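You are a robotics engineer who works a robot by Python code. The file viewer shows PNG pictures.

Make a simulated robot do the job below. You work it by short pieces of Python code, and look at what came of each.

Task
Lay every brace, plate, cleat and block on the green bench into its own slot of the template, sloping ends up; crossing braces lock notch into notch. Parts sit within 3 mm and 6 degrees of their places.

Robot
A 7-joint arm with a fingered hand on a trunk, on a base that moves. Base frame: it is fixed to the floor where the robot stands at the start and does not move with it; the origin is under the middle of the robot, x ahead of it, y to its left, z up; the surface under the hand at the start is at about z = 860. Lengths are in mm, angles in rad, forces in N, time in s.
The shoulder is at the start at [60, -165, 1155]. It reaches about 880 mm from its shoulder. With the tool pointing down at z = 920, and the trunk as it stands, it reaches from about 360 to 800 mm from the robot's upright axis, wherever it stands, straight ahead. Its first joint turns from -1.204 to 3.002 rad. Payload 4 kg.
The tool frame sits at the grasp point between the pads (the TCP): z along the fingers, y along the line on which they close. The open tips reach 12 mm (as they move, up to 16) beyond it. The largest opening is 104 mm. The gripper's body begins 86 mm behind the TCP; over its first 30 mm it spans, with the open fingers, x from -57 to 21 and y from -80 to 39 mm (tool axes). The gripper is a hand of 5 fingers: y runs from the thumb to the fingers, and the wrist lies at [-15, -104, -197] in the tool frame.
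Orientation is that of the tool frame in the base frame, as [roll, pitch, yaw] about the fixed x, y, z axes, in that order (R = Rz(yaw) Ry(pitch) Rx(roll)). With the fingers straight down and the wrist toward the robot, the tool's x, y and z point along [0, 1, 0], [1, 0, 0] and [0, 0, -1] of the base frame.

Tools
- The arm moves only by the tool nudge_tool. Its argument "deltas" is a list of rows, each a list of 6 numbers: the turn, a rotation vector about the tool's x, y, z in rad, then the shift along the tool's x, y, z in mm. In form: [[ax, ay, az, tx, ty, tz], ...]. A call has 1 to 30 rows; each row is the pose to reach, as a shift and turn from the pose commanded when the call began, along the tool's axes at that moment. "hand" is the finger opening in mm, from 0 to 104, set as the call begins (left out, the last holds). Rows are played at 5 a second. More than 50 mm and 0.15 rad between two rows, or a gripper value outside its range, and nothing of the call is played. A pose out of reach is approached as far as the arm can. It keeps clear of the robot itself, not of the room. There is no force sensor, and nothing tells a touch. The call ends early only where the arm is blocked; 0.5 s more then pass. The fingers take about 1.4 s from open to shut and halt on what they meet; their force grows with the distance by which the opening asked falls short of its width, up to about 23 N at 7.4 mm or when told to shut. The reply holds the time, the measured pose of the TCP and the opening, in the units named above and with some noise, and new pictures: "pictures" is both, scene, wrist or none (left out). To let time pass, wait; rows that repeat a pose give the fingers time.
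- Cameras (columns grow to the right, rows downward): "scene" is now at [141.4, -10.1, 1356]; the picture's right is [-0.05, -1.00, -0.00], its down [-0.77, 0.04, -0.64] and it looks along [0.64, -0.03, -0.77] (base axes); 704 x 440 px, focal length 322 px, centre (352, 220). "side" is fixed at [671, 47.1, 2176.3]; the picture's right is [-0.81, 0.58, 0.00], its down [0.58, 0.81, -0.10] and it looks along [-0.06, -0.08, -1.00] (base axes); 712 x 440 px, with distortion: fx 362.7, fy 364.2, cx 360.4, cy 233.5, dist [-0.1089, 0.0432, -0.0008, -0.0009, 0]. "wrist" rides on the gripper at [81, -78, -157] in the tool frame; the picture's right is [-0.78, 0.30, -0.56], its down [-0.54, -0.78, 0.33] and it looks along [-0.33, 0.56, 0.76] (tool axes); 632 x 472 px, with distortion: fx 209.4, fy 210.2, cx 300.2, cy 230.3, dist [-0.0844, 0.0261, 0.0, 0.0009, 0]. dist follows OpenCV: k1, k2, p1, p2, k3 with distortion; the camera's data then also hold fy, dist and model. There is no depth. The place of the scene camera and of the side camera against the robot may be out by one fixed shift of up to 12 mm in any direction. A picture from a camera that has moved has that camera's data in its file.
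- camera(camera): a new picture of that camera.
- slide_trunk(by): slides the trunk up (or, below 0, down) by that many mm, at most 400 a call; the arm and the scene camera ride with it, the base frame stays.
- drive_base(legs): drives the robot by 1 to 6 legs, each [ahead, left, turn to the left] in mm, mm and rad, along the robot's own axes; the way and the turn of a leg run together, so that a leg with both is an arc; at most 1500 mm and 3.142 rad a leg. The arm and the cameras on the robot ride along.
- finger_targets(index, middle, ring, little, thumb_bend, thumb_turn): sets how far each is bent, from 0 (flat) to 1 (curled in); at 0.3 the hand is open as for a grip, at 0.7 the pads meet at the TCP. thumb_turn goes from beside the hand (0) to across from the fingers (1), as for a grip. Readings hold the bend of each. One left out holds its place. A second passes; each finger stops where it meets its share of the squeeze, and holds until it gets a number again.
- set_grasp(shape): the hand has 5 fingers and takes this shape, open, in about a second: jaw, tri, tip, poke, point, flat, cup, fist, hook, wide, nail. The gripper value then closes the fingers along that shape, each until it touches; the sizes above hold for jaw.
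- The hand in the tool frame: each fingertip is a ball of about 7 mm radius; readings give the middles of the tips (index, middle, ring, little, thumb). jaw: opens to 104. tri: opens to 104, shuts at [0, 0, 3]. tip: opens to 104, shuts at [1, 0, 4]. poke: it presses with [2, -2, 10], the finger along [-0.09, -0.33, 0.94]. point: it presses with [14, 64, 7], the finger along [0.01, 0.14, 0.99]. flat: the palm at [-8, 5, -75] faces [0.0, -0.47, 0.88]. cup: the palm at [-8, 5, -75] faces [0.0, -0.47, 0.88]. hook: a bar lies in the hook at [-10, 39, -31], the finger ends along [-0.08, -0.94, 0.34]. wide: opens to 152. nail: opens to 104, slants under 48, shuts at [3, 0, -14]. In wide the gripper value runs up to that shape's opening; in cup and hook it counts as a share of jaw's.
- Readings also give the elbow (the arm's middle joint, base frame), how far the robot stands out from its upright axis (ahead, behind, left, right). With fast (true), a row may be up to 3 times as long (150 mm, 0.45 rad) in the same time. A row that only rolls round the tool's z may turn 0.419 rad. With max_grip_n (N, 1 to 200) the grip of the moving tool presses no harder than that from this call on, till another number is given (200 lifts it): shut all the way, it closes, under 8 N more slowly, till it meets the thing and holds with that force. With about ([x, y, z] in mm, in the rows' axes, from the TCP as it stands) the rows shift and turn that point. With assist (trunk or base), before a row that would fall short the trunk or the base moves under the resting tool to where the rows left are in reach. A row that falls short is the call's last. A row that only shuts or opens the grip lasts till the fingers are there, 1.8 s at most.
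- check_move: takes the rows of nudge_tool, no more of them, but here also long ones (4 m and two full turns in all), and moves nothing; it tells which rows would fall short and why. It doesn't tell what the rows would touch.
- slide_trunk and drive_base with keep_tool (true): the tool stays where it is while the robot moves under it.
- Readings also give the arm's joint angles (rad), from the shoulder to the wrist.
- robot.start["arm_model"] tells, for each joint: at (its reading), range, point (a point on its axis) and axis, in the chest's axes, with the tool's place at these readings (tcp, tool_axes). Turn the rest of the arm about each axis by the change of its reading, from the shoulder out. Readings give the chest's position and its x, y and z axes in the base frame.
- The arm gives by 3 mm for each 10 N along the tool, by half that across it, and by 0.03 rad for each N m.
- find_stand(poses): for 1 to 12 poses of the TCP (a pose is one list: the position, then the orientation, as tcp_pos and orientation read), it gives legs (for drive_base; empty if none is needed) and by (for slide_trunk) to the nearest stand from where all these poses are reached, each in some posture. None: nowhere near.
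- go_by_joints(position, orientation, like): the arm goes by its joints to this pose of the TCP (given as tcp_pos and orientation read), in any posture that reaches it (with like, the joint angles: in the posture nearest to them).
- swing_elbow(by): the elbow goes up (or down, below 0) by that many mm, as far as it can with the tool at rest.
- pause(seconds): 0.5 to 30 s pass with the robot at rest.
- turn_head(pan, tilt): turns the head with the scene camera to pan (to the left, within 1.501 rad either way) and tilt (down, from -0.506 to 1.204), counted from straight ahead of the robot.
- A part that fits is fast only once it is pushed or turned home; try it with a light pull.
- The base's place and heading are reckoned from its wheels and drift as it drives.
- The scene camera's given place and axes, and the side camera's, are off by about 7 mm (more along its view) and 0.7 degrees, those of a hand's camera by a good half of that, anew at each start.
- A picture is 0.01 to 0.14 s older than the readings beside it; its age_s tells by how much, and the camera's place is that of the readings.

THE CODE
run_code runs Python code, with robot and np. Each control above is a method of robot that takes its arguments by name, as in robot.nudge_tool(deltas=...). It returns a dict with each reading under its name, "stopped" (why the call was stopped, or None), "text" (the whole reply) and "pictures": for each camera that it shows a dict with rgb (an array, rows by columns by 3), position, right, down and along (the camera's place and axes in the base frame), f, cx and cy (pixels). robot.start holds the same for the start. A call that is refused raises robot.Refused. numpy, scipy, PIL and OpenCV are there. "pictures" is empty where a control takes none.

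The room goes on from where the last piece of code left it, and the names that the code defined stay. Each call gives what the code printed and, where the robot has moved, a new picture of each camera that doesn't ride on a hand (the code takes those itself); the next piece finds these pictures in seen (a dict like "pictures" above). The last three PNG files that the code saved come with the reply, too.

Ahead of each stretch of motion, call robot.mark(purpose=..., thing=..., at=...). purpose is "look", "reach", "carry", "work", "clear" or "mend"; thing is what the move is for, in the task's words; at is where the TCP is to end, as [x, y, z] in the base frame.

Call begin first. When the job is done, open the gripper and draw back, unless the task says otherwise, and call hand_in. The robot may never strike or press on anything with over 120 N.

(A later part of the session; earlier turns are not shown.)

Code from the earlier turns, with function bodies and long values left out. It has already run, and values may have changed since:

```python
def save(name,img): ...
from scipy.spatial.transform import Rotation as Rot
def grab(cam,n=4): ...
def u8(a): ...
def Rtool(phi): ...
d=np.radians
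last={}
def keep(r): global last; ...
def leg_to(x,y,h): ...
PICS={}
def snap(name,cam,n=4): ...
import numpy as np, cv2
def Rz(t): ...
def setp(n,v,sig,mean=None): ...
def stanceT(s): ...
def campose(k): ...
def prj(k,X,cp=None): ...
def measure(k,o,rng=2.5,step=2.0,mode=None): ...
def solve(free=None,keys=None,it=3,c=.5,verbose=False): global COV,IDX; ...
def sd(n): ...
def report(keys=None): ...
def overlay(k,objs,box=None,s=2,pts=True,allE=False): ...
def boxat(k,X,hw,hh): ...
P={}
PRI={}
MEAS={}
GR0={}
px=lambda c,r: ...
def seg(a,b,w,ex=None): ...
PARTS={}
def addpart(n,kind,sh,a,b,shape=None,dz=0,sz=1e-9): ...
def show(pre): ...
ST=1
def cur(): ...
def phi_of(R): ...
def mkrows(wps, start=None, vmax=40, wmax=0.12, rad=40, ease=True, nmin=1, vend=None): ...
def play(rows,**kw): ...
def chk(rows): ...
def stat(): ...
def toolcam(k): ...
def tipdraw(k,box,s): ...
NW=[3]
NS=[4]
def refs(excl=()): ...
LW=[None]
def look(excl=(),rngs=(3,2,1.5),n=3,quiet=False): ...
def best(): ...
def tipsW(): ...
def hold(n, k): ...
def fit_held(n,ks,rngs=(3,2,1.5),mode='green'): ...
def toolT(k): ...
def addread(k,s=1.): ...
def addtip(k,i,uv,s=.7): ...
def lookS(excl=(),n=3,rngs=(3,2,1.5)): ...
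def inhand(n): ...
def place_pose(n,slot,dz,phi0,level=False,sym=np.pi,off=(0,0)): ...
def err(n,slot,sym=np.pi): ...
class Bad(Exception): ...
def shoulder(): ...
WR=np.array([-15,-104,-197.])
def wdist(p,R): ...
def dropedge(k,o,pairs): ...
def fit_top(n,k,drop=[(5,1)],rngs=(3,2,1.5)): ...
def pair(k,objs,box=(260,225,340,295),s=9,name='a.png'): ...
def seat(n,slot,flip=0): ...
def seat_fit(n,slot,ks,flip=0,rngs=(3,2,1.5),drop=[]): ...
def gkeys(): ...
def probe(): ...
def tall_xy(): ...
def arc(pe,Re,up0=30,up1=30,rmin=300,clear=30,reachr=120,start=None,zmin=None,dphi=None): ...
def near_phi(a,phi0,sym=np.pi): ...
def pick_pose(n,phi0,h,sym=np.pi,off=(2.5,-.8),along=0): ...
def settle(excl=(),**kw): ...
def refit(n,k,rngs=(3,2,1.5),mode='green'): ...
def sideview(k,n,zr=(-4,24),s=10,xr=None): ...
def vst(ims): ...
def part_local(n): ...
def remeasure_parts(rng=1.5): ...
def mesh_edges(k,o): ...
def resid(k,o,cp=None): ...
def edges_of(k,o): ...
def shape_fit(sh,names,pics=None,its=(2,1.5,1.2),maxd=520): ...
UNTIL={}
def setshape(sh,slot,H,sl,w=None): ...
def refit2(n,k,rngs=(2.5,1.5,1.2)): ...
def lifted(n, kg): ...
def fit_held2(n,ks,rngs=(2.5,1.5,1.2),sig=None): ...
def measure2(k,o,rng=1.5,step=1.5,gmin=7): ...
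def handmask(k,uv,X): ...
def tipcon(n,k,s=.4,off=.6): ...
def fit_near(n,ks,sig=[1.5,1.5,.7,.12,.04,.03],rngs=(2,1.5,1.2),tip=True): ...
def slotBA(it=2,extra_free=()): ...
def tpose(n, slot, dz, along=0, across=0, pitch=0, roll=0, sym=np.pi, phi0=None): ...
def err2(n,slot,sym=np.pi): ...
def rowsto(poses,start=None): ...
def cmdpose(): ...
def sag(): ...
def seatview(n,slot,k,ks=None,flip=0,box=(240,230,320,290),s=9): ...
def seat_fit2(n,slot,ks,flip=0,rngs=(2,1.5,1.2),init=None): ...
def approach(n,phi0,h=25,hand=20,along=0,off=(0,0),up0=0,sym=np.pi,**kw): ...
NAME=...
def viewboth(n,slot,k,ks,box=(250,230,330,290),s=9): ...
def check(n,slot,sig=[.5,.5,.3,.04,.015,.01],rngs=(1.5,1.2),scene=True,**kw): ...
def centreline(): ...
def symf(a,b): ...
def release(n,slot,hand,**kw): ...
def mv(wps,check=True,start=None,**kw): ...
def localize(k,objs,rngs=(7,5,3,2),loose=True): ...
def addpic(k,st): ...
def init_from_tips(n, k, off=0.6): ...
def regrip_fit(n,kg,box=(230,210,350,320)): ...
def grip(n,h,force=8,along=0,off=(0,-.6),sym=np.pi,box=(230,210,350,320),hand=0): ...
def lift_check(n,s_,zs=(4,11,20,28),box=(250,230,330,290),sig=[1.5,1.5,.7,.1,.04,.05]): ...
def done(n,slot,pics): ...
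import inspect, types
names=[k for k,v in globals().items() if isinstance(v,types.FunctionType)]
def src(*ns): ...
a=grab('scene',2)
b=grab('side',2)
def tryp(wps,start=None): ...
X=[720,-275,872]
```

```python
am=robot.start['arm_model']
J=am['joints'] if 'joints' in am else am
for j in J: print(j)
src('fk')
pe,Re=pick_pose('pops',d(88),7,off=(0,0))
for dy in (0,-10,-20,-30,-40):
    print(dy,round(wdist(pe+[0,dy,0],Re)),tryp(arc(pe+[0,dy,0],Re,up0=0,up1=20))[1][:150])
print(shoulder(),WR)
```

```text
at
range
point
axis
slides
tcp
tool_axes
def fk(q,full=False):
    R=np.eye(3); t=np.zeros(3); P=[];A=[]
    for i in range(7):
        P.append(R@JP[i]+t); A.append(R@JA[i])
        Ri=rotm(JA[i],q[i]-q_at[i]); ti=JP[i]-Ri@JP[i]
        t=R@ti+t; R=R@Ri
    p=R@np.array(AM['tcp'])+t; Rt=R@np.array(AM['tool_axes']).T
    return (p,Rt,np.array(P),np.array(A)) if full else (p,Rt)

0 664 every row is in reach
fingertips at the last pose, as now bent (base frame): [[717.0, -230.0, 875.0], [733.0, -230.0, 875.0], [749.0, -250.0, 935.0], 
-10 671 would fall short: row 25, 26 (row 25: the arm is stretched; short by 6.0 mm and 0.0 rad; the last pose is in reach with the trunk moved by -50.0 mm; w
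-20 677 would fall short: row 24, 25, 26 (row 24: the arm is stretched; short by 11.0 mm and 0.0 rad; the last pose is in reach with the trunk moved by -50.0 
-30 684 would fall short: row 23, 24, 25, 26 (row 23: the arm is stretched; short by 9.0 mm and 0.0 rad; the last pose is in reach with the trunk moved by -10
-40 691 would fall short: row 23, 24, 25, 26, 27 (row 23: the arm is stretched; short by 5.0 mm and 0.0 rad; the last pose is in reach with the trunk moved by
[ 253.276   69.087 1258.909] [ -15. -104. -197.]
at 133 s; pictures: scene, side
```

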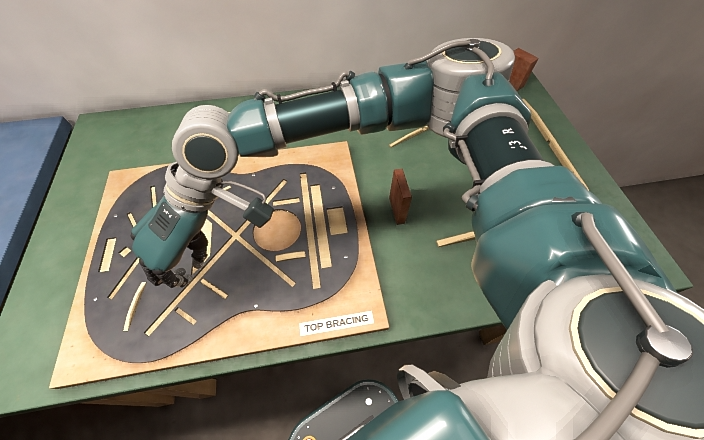

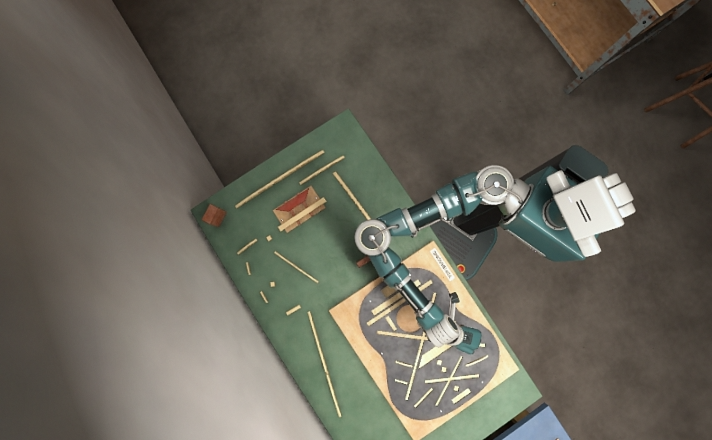

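```python
print(np.round(am['range'],2)); print(np.round(am['point'],0)); print(np.round(am['axis'],2)); print(np.round(am['at'],2))
def unwrap_rows(rows):
    rows=np.array(rows,float); prev=np.zeros(3)
    for r in rows:
        a=np.linalg.norm(r[:3])
        if a>1e-6:
            c_=[r[:3]*(a+2*np.pi*j)/a for j in(-1,0,1)]; r[:3]=min(c_,key=lambda v:np.linalg.norm(v-prev))
        prev=r[:3].copy()
    return rows
PLAN=[('pops',88,'pops',88,19),('bridge',-92,'bridge',88,18),('sh1',-95,'shF',-2,0),('sh1',85,'shF',-2,0),('k2',-3,'c2',43,0),('k3',-31,'c1',43,0),('f3',-3,'fsF',39,13),('f4',-24,'fsN',137,13),('f4',-24,'fsN',-43,13),('tone2',-87,'toneF',100,13),('xa',20,'x1',116,13),('xb',87,'x2',60,13),('XA',-18,'X1',129,13),('XB',88,'X2',47,13),('T',1,'T',88,13),('T',181,'T',88,13),('tail',88,'tail',88,75),('neck',-62,'neck',88,62)]
_sh0=shoulder
def eval_stance(x,y,h,dz=0,plan=PLAN,verbose=True):
    global shoulder
    x0,y0,h0=last['robot x, y, heading']; Rs,ts=stanceT(ST); b0=Rs@np.array([x0,y0,0])+ts; Rm=Rz(h0-h); 
    f=lambda p,R:(Rm@(p-[x,y,dz])+[b0[0],b0[1],0],Rm@R)
    fi=lambda p,R:(Rm.T@(p-[b0[0],b0[1],0])+[x,y,dz],Rm.T@R)
    S=fi(_sh0(),np.eye(3))[0]; shoulder=lambda:S; out=[]
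    try:
        for n,f1,s_,f2,hh in plan:
            c0=fi(*cur()); pk=(np.r_[P['o_'+n][:2],860+hh],Rtool(d(f1))); pl=(np.r_[P['s_'+s_][:2],885+hh],Rtool(d(f2)))
            w1=arc(*pk,up0=0,up1=20,start=c0,dphi=d(f1)-phi_of(c0[1])%(2*np.pi)); w2=arc(*pl,up0=30,up1=20,start=pk,dphi=d(f2-f1))
            rows=unwrap_rows(rowsto([f(*w) for w in w1+w2],start=cur())); t=robot.check_move(deltas=rows.tolist())['text'].split('\n')[0]
            out.append(t.startswith('every'))
            if verbose: print(n,f1,f2,round(wdist(*pk)),round(wdist(*pl)),t[:170])
    finally: shoulder=_sh0
    print('shoulder',S.round(0),sum(out),'of',len(out))
eval_stance(265,95,d(30))
```

```text
[[-1.15  2.97]
 [-0.4   2.57]
 [-2.57  2.57]
 [ 0.03  2.51]
 [-2.86  2.86]
 [-2.01  2.01]
 [-3.    3.  ]]
[[  58.  -91.    0.]
 [  58. -161.    1.]
 [  60. -256.   36.]
 [  82. -477.  124.]
 [ 183. -461.  145.]
 [ 386. -390.  172.]
 [ 420. -390.  128.]]
[[ 0.   -1.    0.  ]
 [-1.    0.    0.03]
 [ 0.01 -0.94  0.35]
 [-0.24  0.34  0.91]
 [ 0.94  0.33  0.13]
 [ 0.29 -0.93  0.23]
 [ 0.6  -0.   -0.8 ]]
[-0.03  1.93  0.27  1.83  1.75 -1.09  0.38]
pops 88 88 509 295 every row is in reach
bridge -92 88 402 442 every row is in reach
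sh1 -95 -2 593 361 every row is in reach
sh1 85 -2 593 361 every row is in reach
k2 -3 43 485 492 every row is in reach
k3 -31 43 502 565 every row is in reach
f3 -3 39 541 513 every row is in reach
f4 -24 137 554 469 every row is in reach
f4 -24 -43 554 553 would fall short: row 26 (row 26: joint 2, 6, 7 at its end (1 is at the shoulder); short by 6.0 mm and 0.0 rad; the last pose is in reach with the trunk moved by 50.0 mm;
tone2 -87 100 589 609 every row is in reach
xa 20 116 426 577 every row is in reach
xb 87 60 508 520 every row is in reach
XA -18 129 566 487 every row is in reach
XB 88 47 628 380 every row is in reach
T 1 88 261 307 would fall short: row 14 (row 14: joint 2, 4 at its end (1 is at the shoulder); short by 8.0 mm and 0.0 rad; another posture of the arm reaches the last pose; with assist
T 181 88 335 307 every row is in reach
tail 88 88 279 583 every row is in reach
neck -62 88 633 262 every row is in reach
shoulder [ 402.  -12. 1259.] 16 of 18
at 133 s; pictures: scene, side
```

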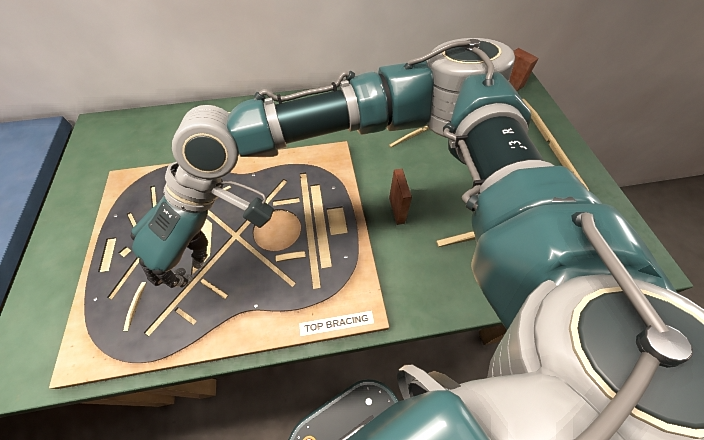

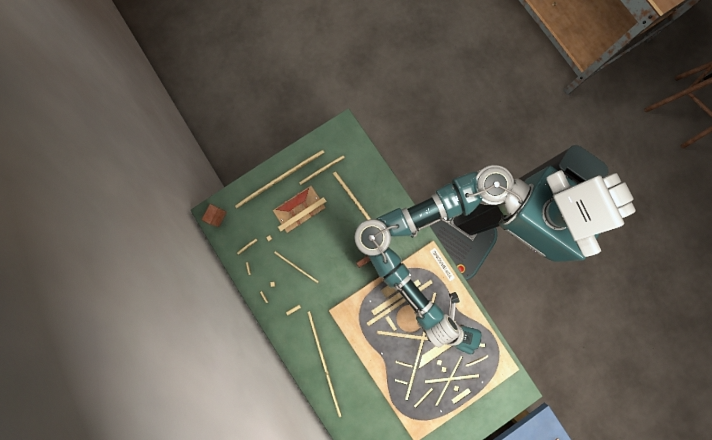

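```python
save('a.png',cv2.resize(u8(255*(np.clip(PICS['S0']['rgb'],0,255)/255.)**.5),None,fx=2,fy=2,interpolation=cv2.INTER_CUBIC))
a=grab('scene',4); save('b.png',cv2.resize(u8(255*(np.clip(a['rgb'],0,255)/255.)**.5)[250:,:],None,fx=2,fy=2,interpolation=cv2.INTER_CUBIC))
b=grab('side',4); save('c.png',cv2.resize(u8(255*(np.clip(b['rgb'],0,255)/255.)**.5)[120:330,380:680],None,fx=4,fy=4,interpolation=cv2.INTER_CUBIC))
PLAN=[p for p in PLAN if not(p[0]=='f4' and p[3]==-43) and not(p[0]=='T' and p[1]==181) and not (p[0]=='sh1' and p[1]==-95)]
eval_stance(250,95,d(28))
```

```text
pops 88 88 518 311 every row is in reach
bridge -92 88 415 456 every row is in reach
sh1 -95 -2 611 374 every row is in reach
sh1 85 -2 610 374 every row is in reach
k2 -3 43 497 503 every row is in reach
k3 -31 43 519 575 every row is in reach
f3 -3 39 558 528 every row is in reach
f4 -24 137 570 480 every row is in reach
f4 -24 -43 570 558 would fall short: row 26, 27 (row 26: joint 2, 6 at its end (1 is at the shoulder); short by 6.0 mm and 0.0 rad; the last pose is in reach with the trunk moved by -250.0 
tone2 -87 100 605 624 every row is in reach
xa 20 116 441 591 every row is in reach
xb 87 60 511 531 every row is in reach
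XA -18 129 583 503 every row is in reach
XB 88 47 635 391 every row is in reach
T 1 88 261 323 would fall short: row 14 (row 14: joint 4 at its end (1 is at the shoulder); short by 10.0 mm and 0.0 rad; another posture of the arm reaches the last pose; with assist t
T 181 88 346 323 every row is in reach
tail 88 88 294 595 every row is in reach
neck -62 88 646 280 every row is in reach
shoulder [ 383.  -17. 1259.] 16 of 18
at 133 s; pictures: scene, side, a.png, b.png, c.png
```

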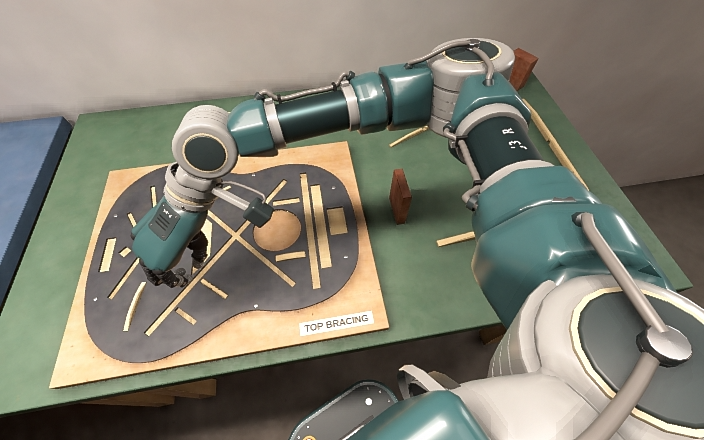

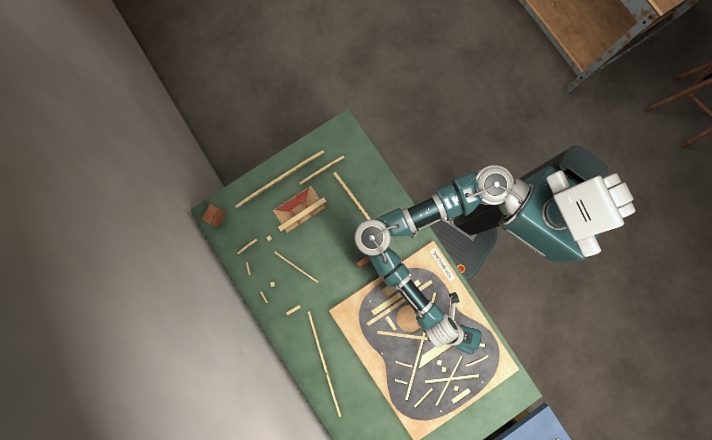

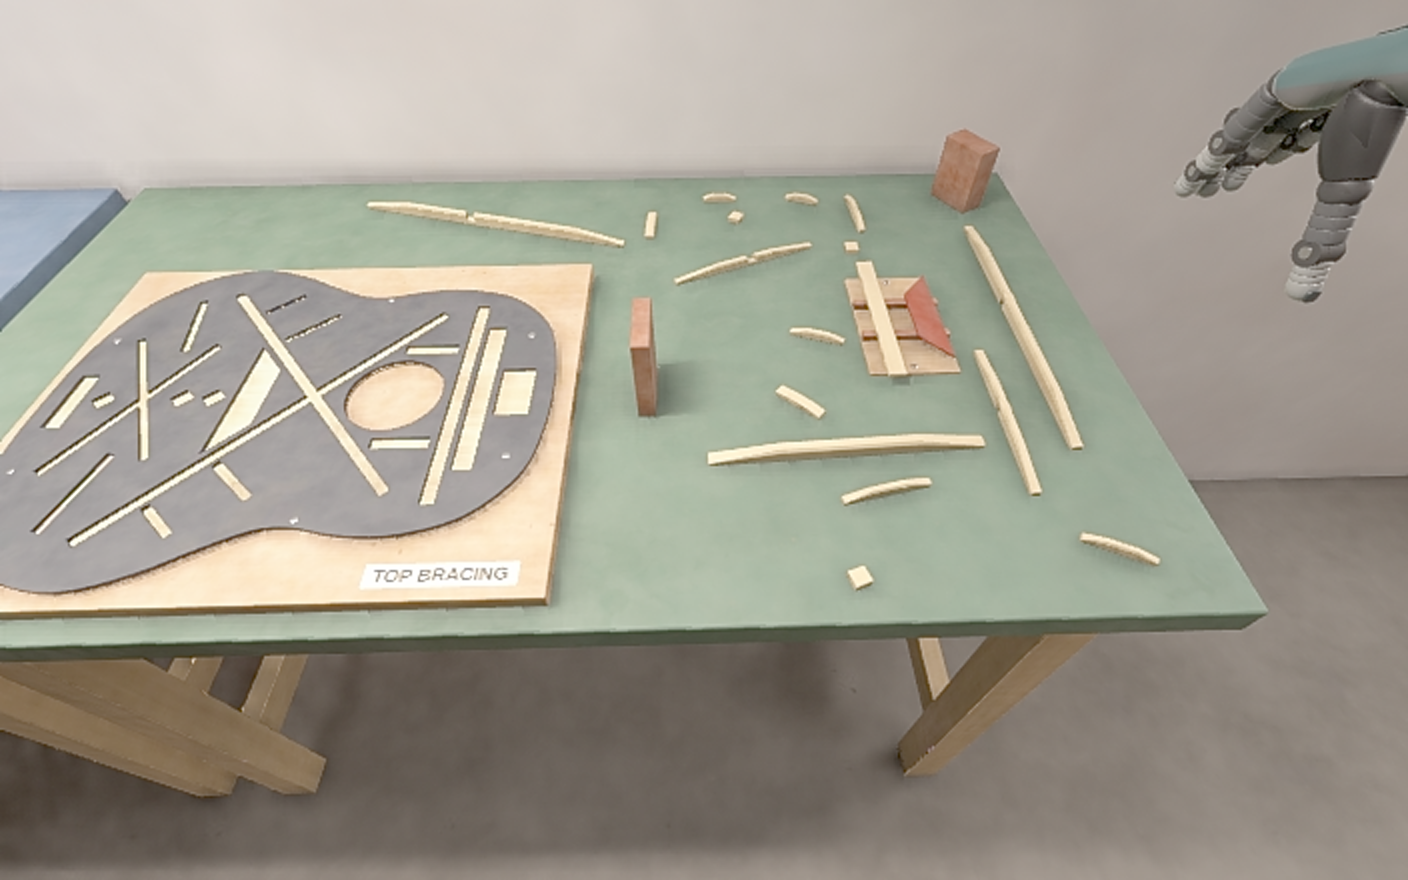

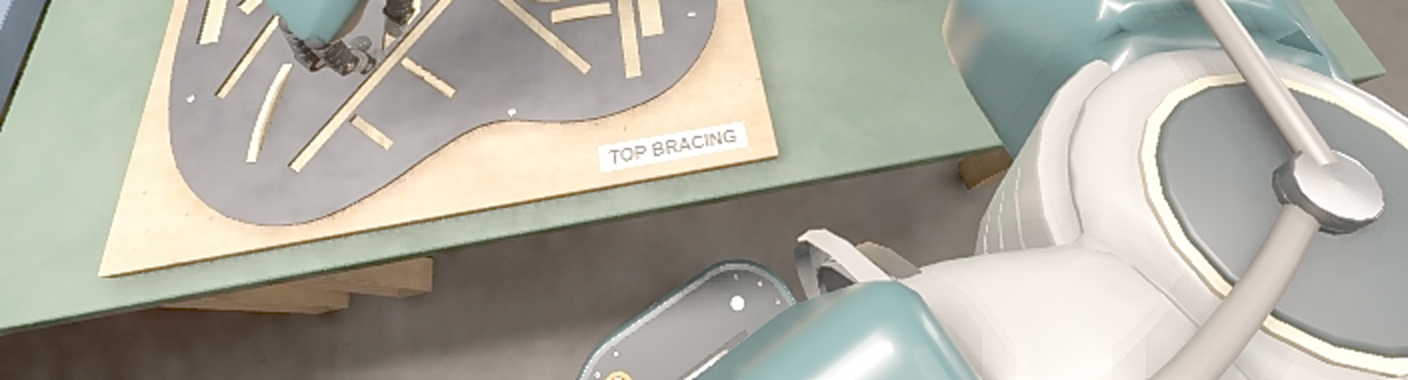

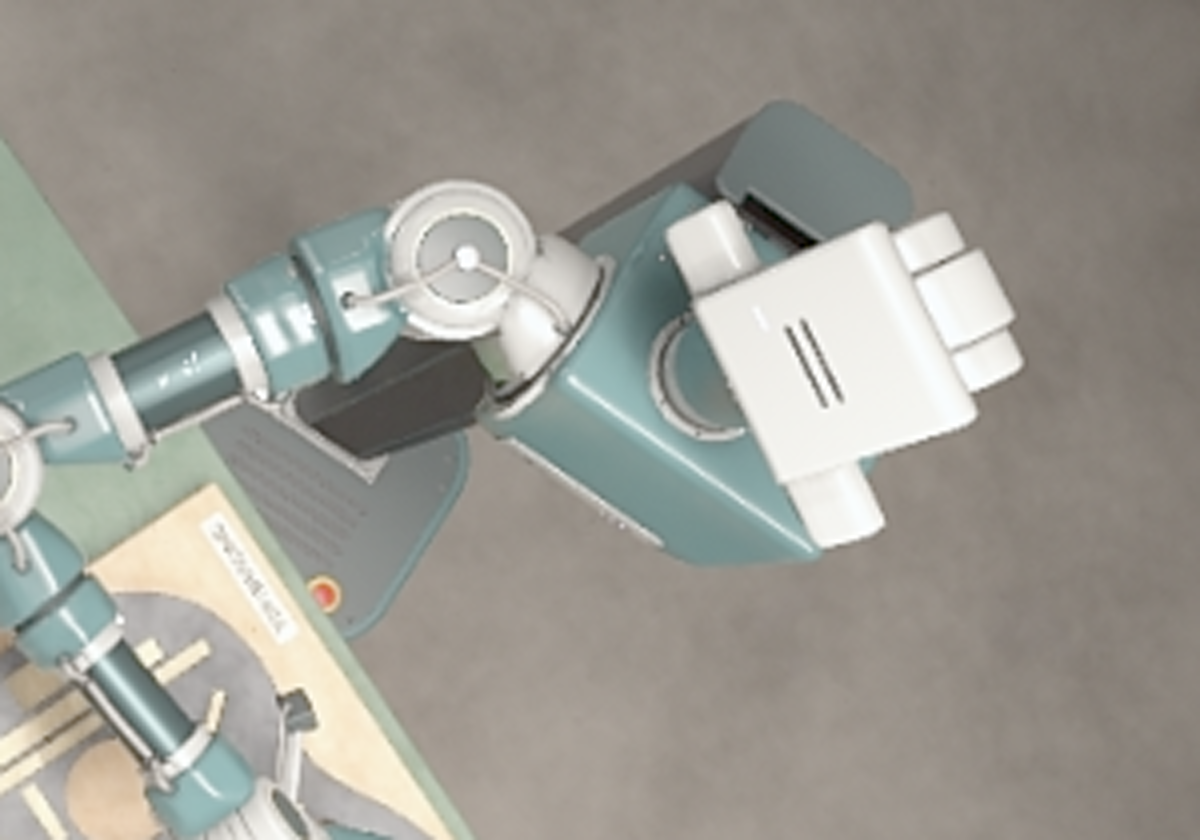

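```python
robot.mark(purpose='reach',thing=NAME['pops'],at=[722,-248,880])
r=keep(robot.drive_base(legs=[leg_to(262,100,d(30))]))
r=keep(robot.turn_head(pan=-0.12,tilt=1.08))
print(last)
setp('st2',P['st1'].copy(),[10,10,.03,.002,.002,1],mean=P['st1'].copy()); ST=2
NS[0]+=1; ks='S%d'%NS[0]; snap(ks,'scene',4); addpic(ks,ST)
NW[0]+=1; k='W%d'%NW[0]; snap(k,'wrist',4); addpic(k,ST); LW[0]=k
save('a.png',overlay(ks,refs(),None,2)); save('b.png',overlay(k,refs(),None,2))
print(ks,k,[q for q in P if q[:2] not in('o_','s_','h_','p_','g_')])
```

```text
{'stopped': None, 'time': 136.3, 'tcp_pos': [596.7, 367.5, 987.5], 'orientation': [3.076, 0.138, -2.283], 'opening': 9.9, 'shape': 'tri', 'bend': [0.66, 0.66, 0.95, 0.96, 0.67, 1.0], 'fingertips': [[8.5, 11.3, 2.9], [-8.1, 12.1, 4.4], [-25.5, -6.8, -55.7], [-36.3, -7.2, -62.6], [0.1, -12.7, 3.2]], 'joint angles': [1.36, 0.623, -1.56, 1.915, 1.749, -0.89, -0.806], 'elbow': [735.7, -29.6, 1199.3], 'trunk travel left (down, up)': [-754.0, 156.0], 'robot x, y, heading': [266.5, 101.3, 0.522], 'stands out': [504.0, 240.0, 240.0, 412.0], 'chest position': [269.9, 99.4, 1260.4], 'chest axes': [[0.8655, 0.5009, -0.0026], [-0.5009, 0.8655, 0.0019], [0.0032, -0.0004, 1.0]], 'head pan, tilt': [-0.122, 1.079]}
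S32 W57 ['st0', 'st1', 'm_wrist', 'm_scene', 'm_side', 'b_wrist', 'b_scene', 'b_side', 'tz', 'bz', 'tc', 'axis', 'st2']
at 136 s; pictures: scene, side, a.png, b.png
```

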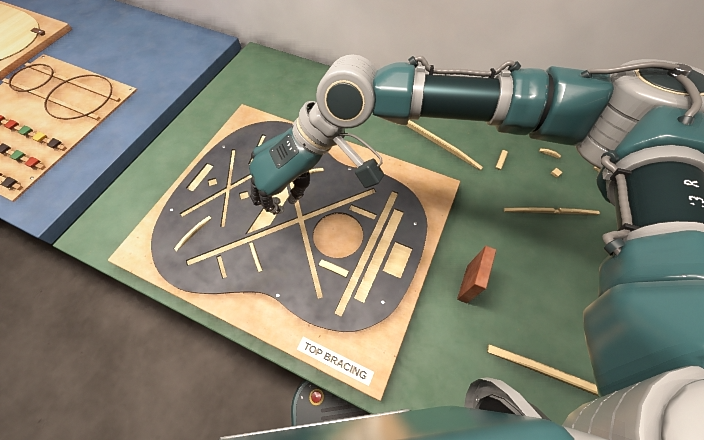

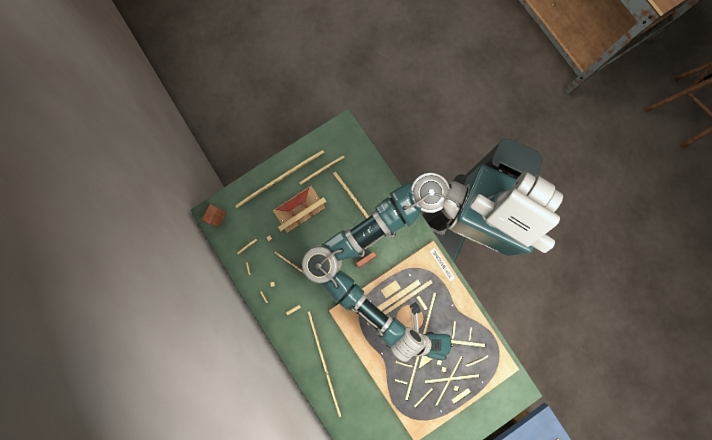

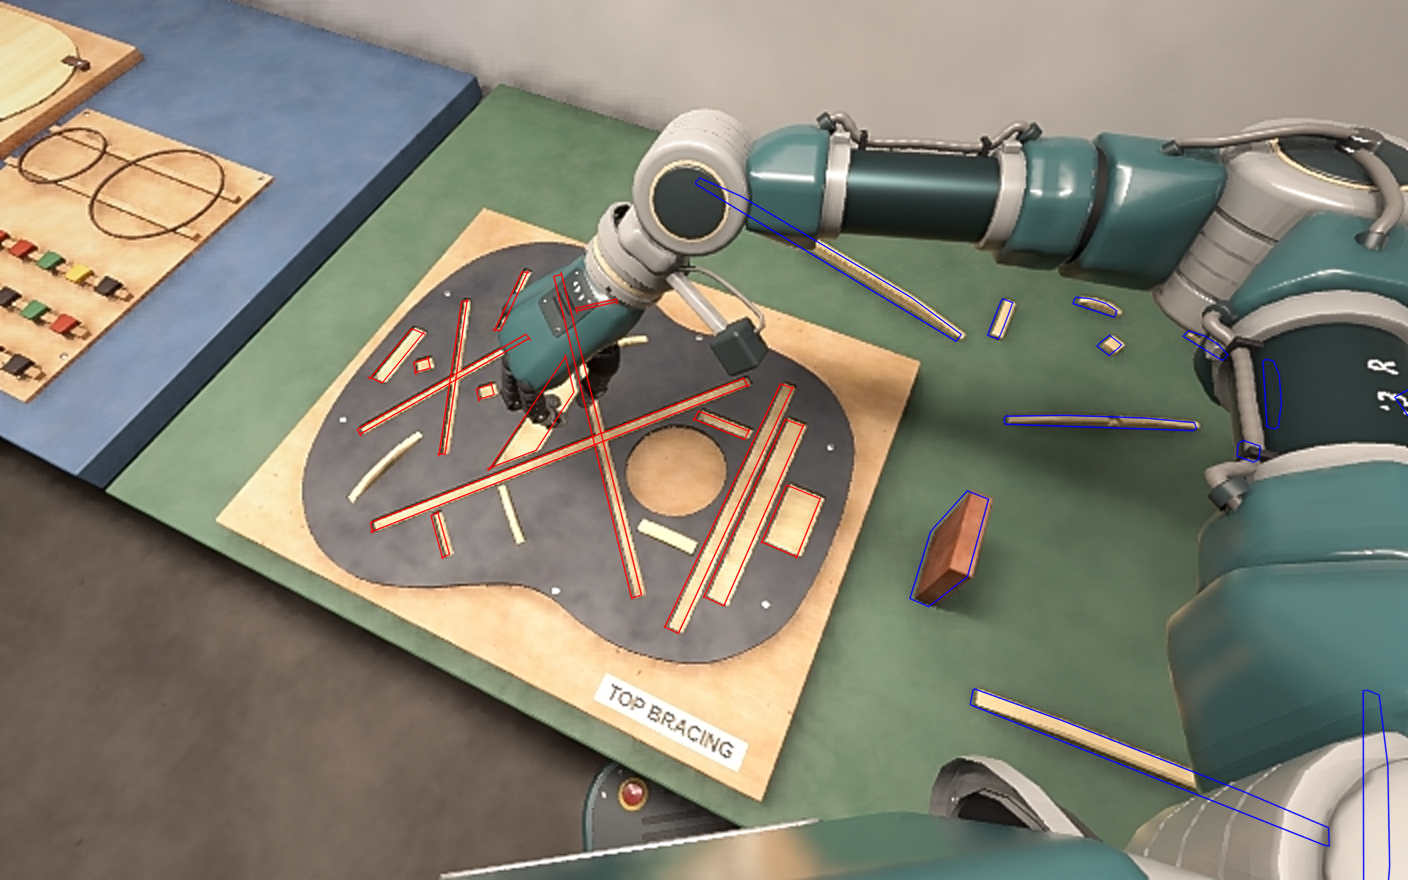

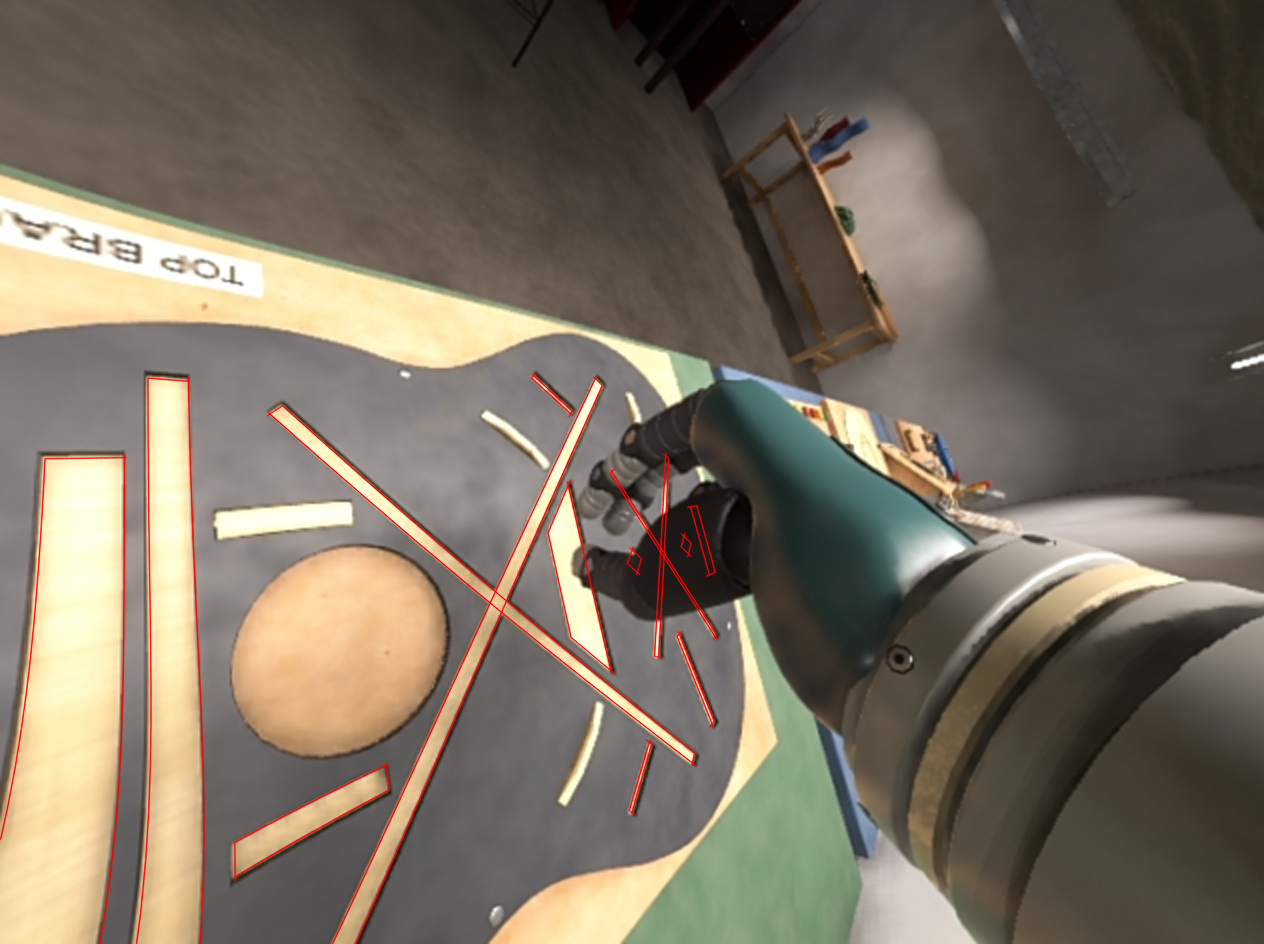

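```python
print(localize(ks,refs(),(4,3,2,1.5))); print(localize(k,refs(),(4,3,2,1.5)))
keys=[q for q in MEAS if q[0] in(k,ks)]
solve(free=['st2','p_'+k,'p_'+ks],keys=keys,c=.35); report(keys)
print(P['st2'],P['p_'+k],P['p_'+ks])
for kk in list(PICS)[-14:]:
    if 'p_'+kk in P: print(kk,P['p_'+kk][:3].round(2),(P['p_'+kk][3:]*1e3).round(1))
stat(); print(best()[0],shoulder())
```

```text
(array([-0.781,  2.956, -0.255,  0.   ,  0.001,  0.001]), array([0.44 , 0.436, 0.432, 0.001, 0.001, 0.   ]))
(array([-0.24 ,  0.239, -0.411,  0.003, -0.001,  0.002]), array([0.079, 0.052, 0.047, 0.   , 0.001, 0.   ]))
S32/p n478 0.32; S32/s n839 0.12; W57/s n1363 0.15
[ 0.2   -1.173 -0.002 -0.    -0.001 -0.113] [ 0.317 -1.238 -0.1    0.002 -0.001  0.001] [-0.319  1.248 -0.091  0.001  0.001  0.001]
S27 [-0.64 -0.39 -0.15] [ 0.1 -0.  -0. ]
D2 [0. 0. 0.] [0. 0. 0.]
W51 [-0.66 -2.71  0.8 ] [ 0.2 -0.9 -0.3]
S28 [-0.5  -0.41 -0.18] [0.1 0.2 0. ]
W52 [-0.6  -2.78  0.3 ] [0.  1.1 0.7]
S29 [-0.43 -0.35 -0.14] [0.2 0.3 0. ]
W53 [-1.26 -2.34 -0.73] [ 0.1 -0.4 -1. ]
S30 [-0.5  -0.42 -0.16] [ 0.1  0.2 -0. ]
W54 [ 1.05 -2.12 -0.54] [-1.  -0.2 -0.7]
S31 [-0.49 -0.46 -0.16] [ 0.2  0.1 -0. ]
W55 [-0.5  -2.77 -0.46] [-2.3  1.3  2.1]
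W56 [-0.49 -2.76 -0.45] [-2.4  1.3  2.1]
S32 [-0.32  1.25 -0.09] [0.8 1.3 0.7]
W57 [ 0.32 -1.24 -0.1 ] [ 2.4 -0.6  1.1]
t 136.3 tcp [597.1 366.4 987.3] phi 139.60 zaxis [0.041 0.146] open 9.9 q [ 1.36  0.62 -1.56  1.92  1.75 -0.89 -0.81] elbow [735.7, -29.6, 1199.3]
  tips [[8.5, 11.3, 2.9], [-8.1, 12.1, 4.4], [-25.5, -6.8, -55.7], [-36.3, -7.2, -62.6], [0.1, -12.7, 3.2]]
[599.227 365.136 988.011] [ 400.227  -11.063 1260.25 ]
at 136 s; pictures: none, as the robot has not moved
```

```python
PRI['p_'+k][0][:]=P['p_W56']; PRI['p_'+ks][0][:]=P['p_S31']
solve(free=['st2','p_'+k,'p_'+ks],keys=keys,c=.35); print(P['st2'])
PRI['p_'+k][0][:]=0; PRI['p_'+ks][0][:]=0
_mk0=mkrows
def mkrows(*a,**kw): return unwrap_rows(_mk0(*a,**kw)).tolist()
n='pops'
pe,Re=pick_pose(n,d(88),26,off=(0,0))
w=arc(pe,Re,up0=0,up1=20); print(np.array([q[0] for q in w]).round(0))
robot.mark(purpose='reach',thing=NAME[n],at=list(pe-[0,0,19]))
mv(w,hand=28); stat(); k=settle(excl=[n]); UNTIL[n]=list(PICS); print('off',(best()[0]-pe).round(2))
save('a.png',overlay(k,refs()+[('p','pops'),('p','bridge'),('p','rack')],None,2))
save('b.png',overlay(k,[],(150,130,420,400),4))
```

```text
[ 0.764  0.932 -0.003  0.001 -0.001  0.078]
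[[ 618.  298.  989.]
 [ 644.  257.  989.]
 [ 667.  213.  989.]
 [ 687.  166.  989.]
 [ 704.  117.  988.]
 [ 718.   66.  988.]
 [ 728.   14.  988.]
 [ 735.  -39.  987.]
 [ 737.  -92.  970.]
 [ 736. -145.  952.]
 [ 731. -197.  935.]
 [ 722. -248.  918.]
 [ 722. -248.  898.]]
t 141.8 tcp [ 720.1 -244.6  898.3] phi 87.98 zaxis [ 0.003 -0.002] open 27.2 q [ 1.28  1.96 -1.92  1.59  2.46 -1.02 -1.89] elbow [465.7, -348.3, 1283.7]
  tips [[9.0, 21.2, 4.7], [-7.5, 21.2, 3.4], [-25.5, -6.8, -55.7], [-36.3, -7.2, -62.6], [0.8, -22.3, 3.0]]
W58 corr [-2.79 -2.3   1.55] [-3.7  3.1  1.1] sd [0.08 0.04 0.09] W58/p n732 0.31; W58/s n62 0.28
off [-3.57  0.34  1.89]
at 142 s; pictures: scene, side, a.png, b.png
```

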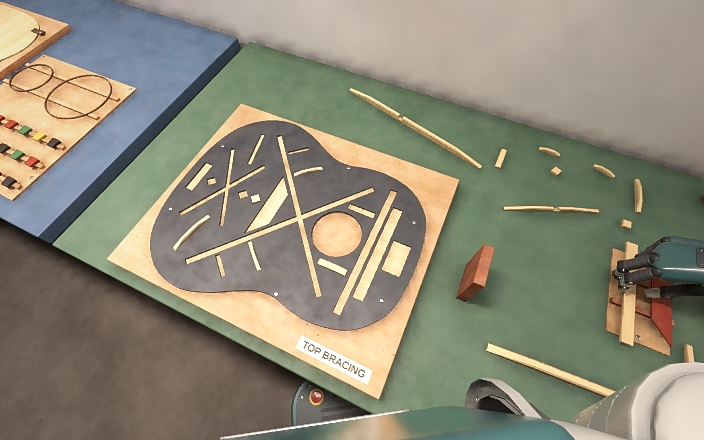

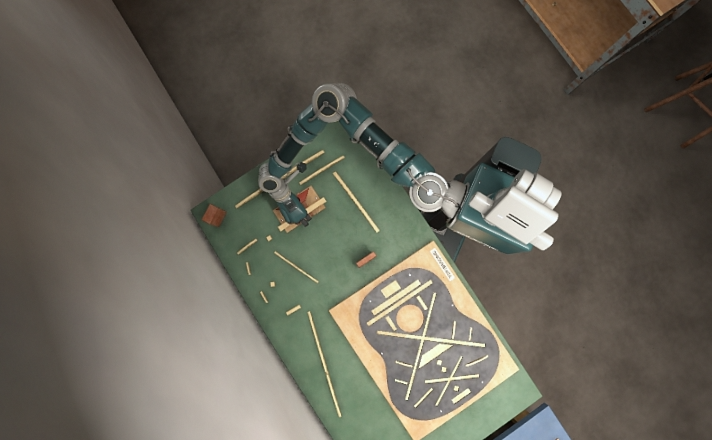

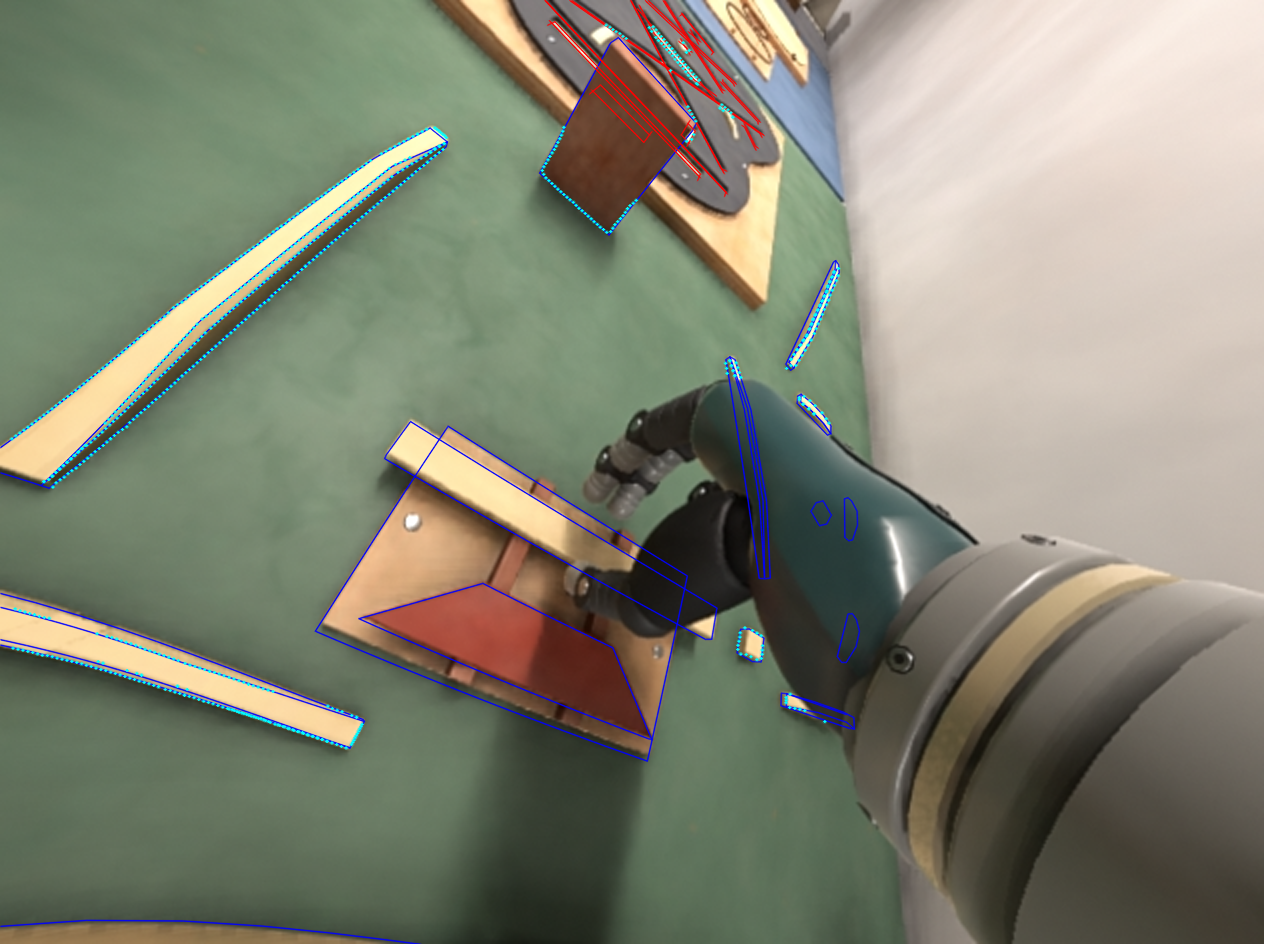

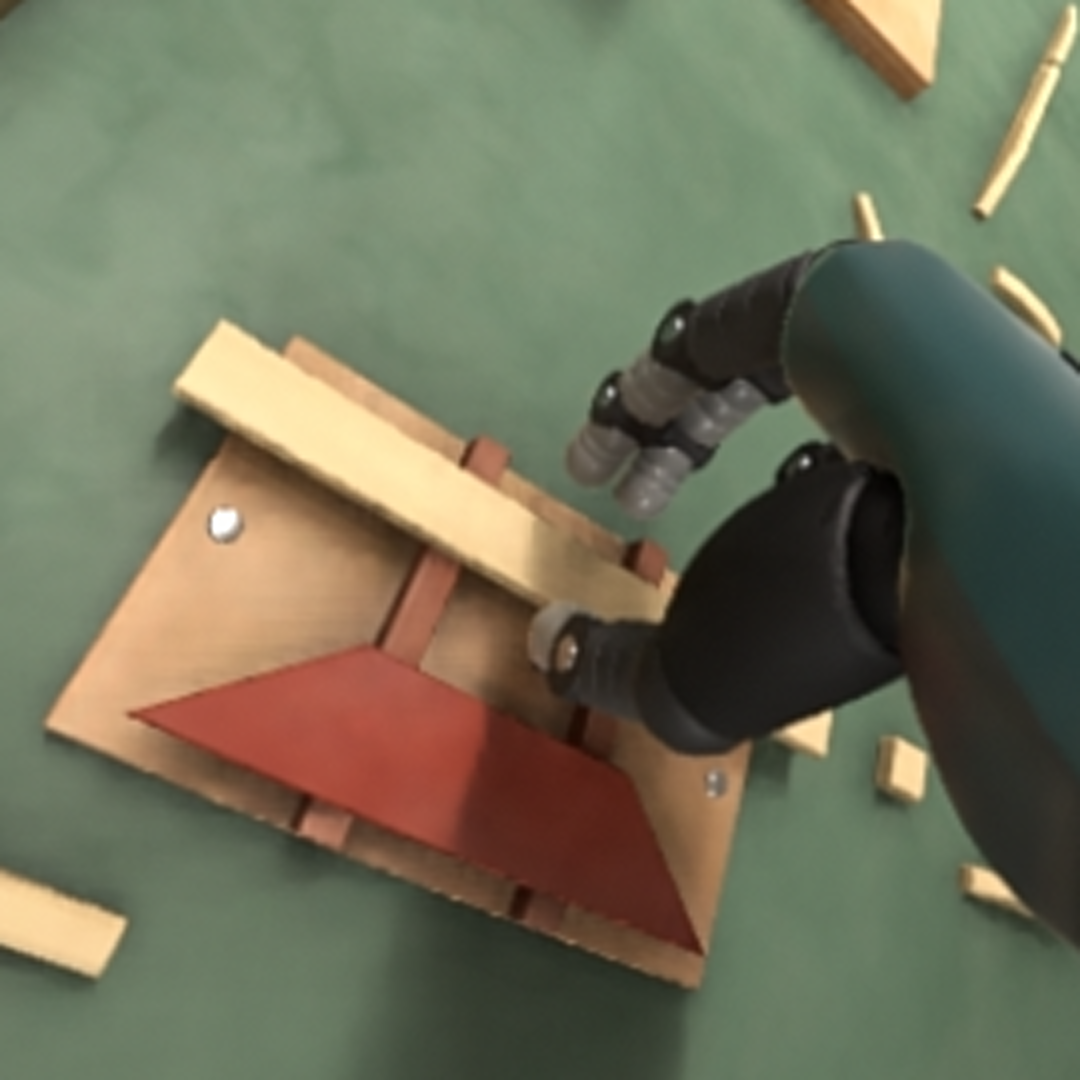

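```python
ks=lookS()
print(P['p_'+ks])
for rng in (2.5,1.5,1.2):
    measure2(k,('p','pops'),rng,1.5); measure(k,('p','bridge'),rng,1.5,'red')
    for nn in ('xb','T'): measure2(k,('p',nn),rng,2)
    keys=[q for q in gkeys() if q[0]==k or q[1] in[('p',a) for a in('pops','bridge','xb','T','k2','tail','tone2')]]
    solve(free=['p_'+k,'o_pops','o_bridge','o_xb','o_T','o_k2','o_tail','h_xb','h_bridge','h_pops'],keys=keys,c=.35)
print(P['p_'+k]); 
for a in ('o_pops','h_pops','o_bridge','h_bridge','o_xb','h_xb','o_T','o_k2','o_tail'): print(a,P[a].round(3),sd(a).round(2))
report([q for q in keys if q[0]==k])
save('a.png',overlay(k,[('p','pops'),('p','bridge'),('p','xb'),('p','k2')],(130,195,390,395),5))
save('b.png',overlay(ks,[('p','pops'),('p','bridge'),('p','xb'),('p','k2'),('p','T')],(560,200,704,400),5))
```

```text
[-0.525  0.217  0.089 -0.001  0.002  0.001]
[-2.743 -2.372  1.544 -0.004  0.003  0.001]
o_pops [ 721.519 -247.183   -0.035   12.05     0.       0.   ] [1.51 1.32 0.   0.3  0.   0.  ]
h_pops [199.606  18.511   4.986] [2.99 0.32 2.97]
o_bridge [ 719.9   -300.711   -0.036   12.107    0.       0.   ] [0.5  0.12 0.   0.3  0.   0.  ]
h_bridge [148.66   32.275   2.852  74.608] [1.   0.25 0.98 0.57]
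o_xb [ 567.035 -345.448   -0.052    0.       0.       0.   ] [0.09 0.03 0.   0.   0.   0.  ]
h_xb [195.325   9.389  12.502   4.29   57.893   0.813   0.624] [0.09 0.04 0.05 0.06 0.58 0.01 0.01]
o_T [ 533.063 -173.731    1.585    0.       0.       0.   ] [0.01 0.06 0.   0.   0.   0.  ]
o_k2 [ 872.541 -248.366   -0.097    0.       0.       0.   ] [0.12 0.1  0.02 0.   0.   0.  ]
o_tail [629.206  23.477  -0.037   0.      0.      0.   ] [0.01 0.01 0.   0.   0.   0.  ]
W58/p n1208 0.24; W58/s n62 0.26
at 142 s; pictures: a.png, b.png
```

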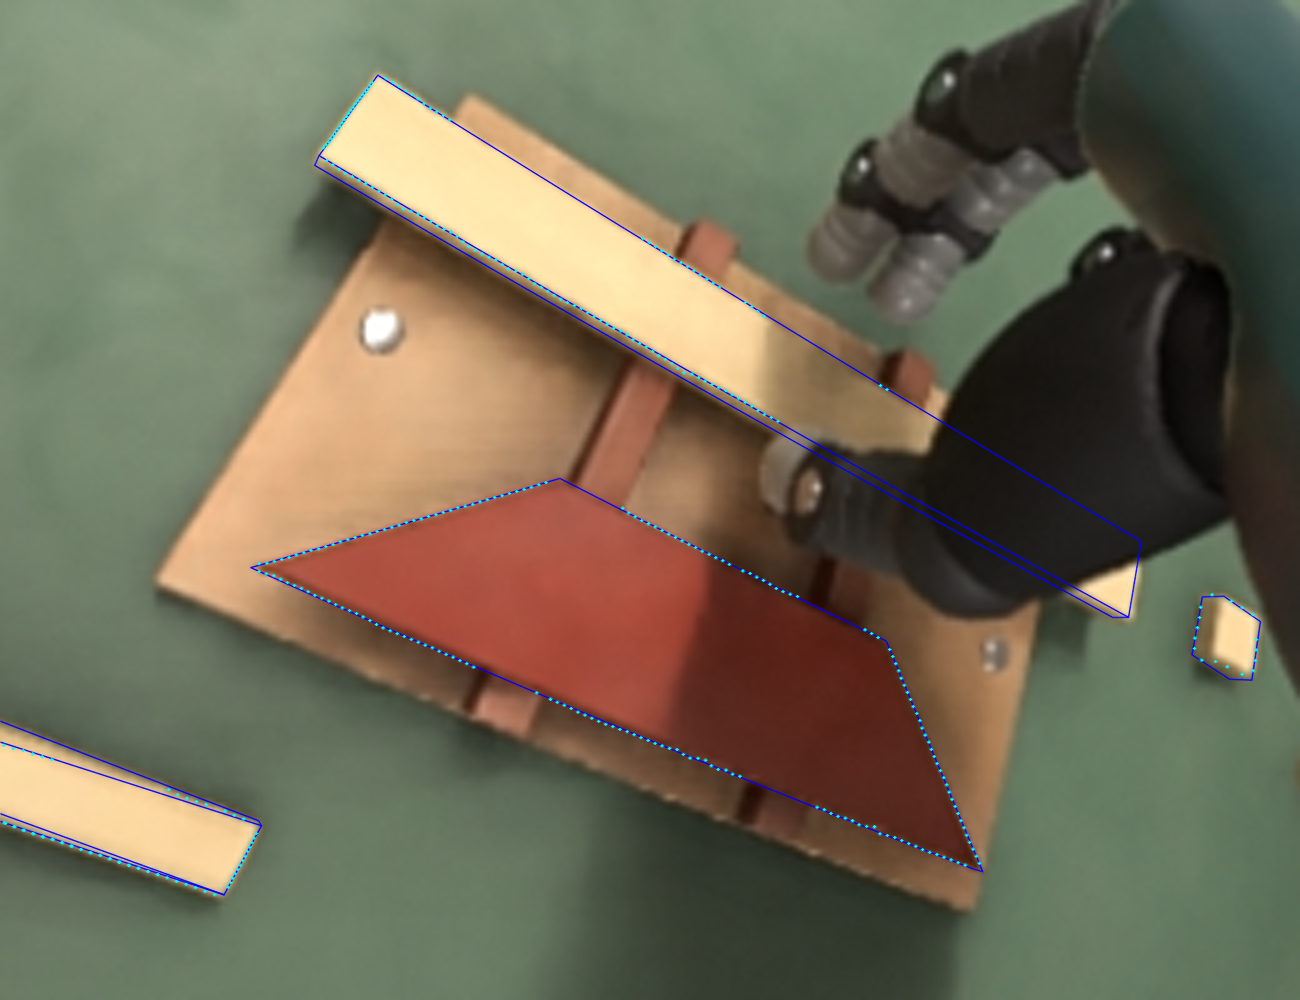

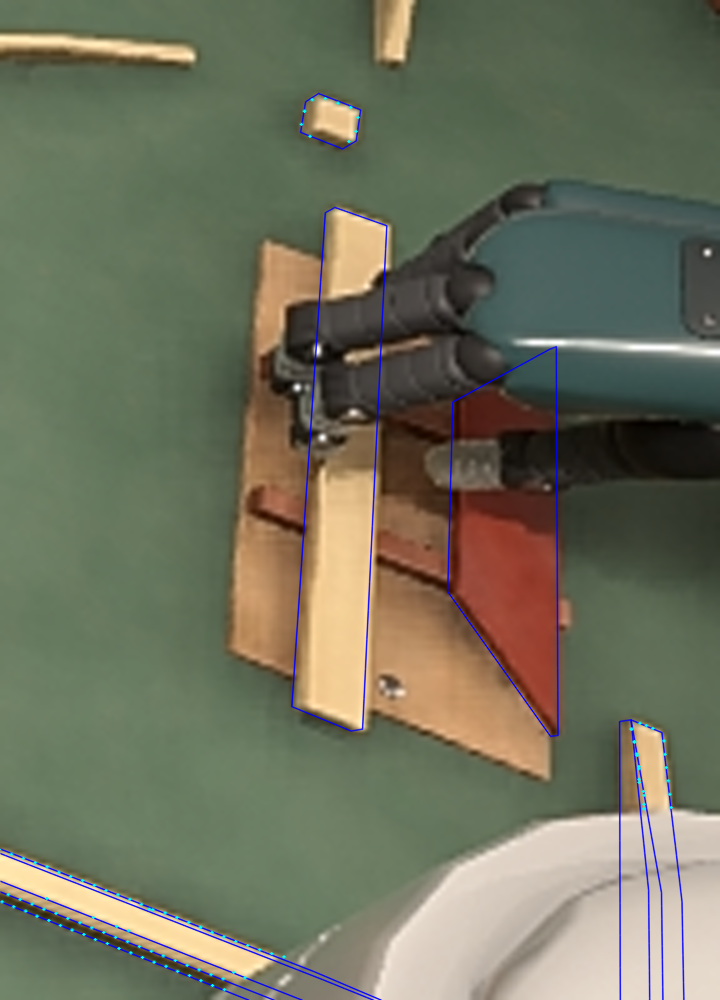

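```python
P['h_pops'][:]=[200,19,5]; P['h_xb'][1]=9.
solve(free=['o_pops'],keys=[(k,('p','pops'))],c=.35); print(P['o_pops'])
def refit_any(n,k,rngs=(2.5,1.5,1.2)):
    if n=='bridge': refit(n,k,rngs,'red')
    elif n=='pops' or PARTS[n][0]=='brace': refit2(n,k,rngs)
    else: refit(n,k,rngs)
def regrip_fit(n,kg,box=(230,210,350,320)):
    o=P['o_'+n].copy(); init_from_tips(n,kg); refit_any(n,kg); hold(n,kg); print('in hand',P['g_'+n][:3],Rot.from_matrix(GR0[n]).as_euler('xyz'))
    pair(kg,[('p',n)],box,720//(box[2]-box[0]),'b.png'); lifted(n,kg); P['o_'+n][:]=o
kg=grip('pops',7.0,force=8,off=(0.5,-.6),box=(180,180,380,330))
```

```text
[ 721.71  -246.967   -0.035   11.85     0.       0.   ]
t 144.7 tcp [ 725.1 -242.6  878.3] phi 88.04 zaxis [0.    0.007] open 14.1 q [ 1.31  1.91 -2.    1.53  2.51 -0.99 -1.94] elbow [478.8, -346.2, 1273.0]
  tips [[9.3, 15.4, 3.8], [-8.5, 16.1, 3.6], [-25.1, -7.0, -57.0], [-36.7, -7.8, -63.2], [0.4, -13.8, 2.6]]
sag [-0.1  0.7 -0.1] [0.4 0.2 0.5]
W59 corr [-2.74 -3.58  0.44] [-4.6  1.1  1.4] sd [0.06 0.04 0.09] W59/p n746 0.38; W59/s n68 0.67
refit pops [-0.371  1.265 -0.012] W59/p n117 0.49
in hand [2.111 2.763 7.55 ] [3.139 0.003 3.114]
at 145 s; pictures: scene, side, b.png
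```

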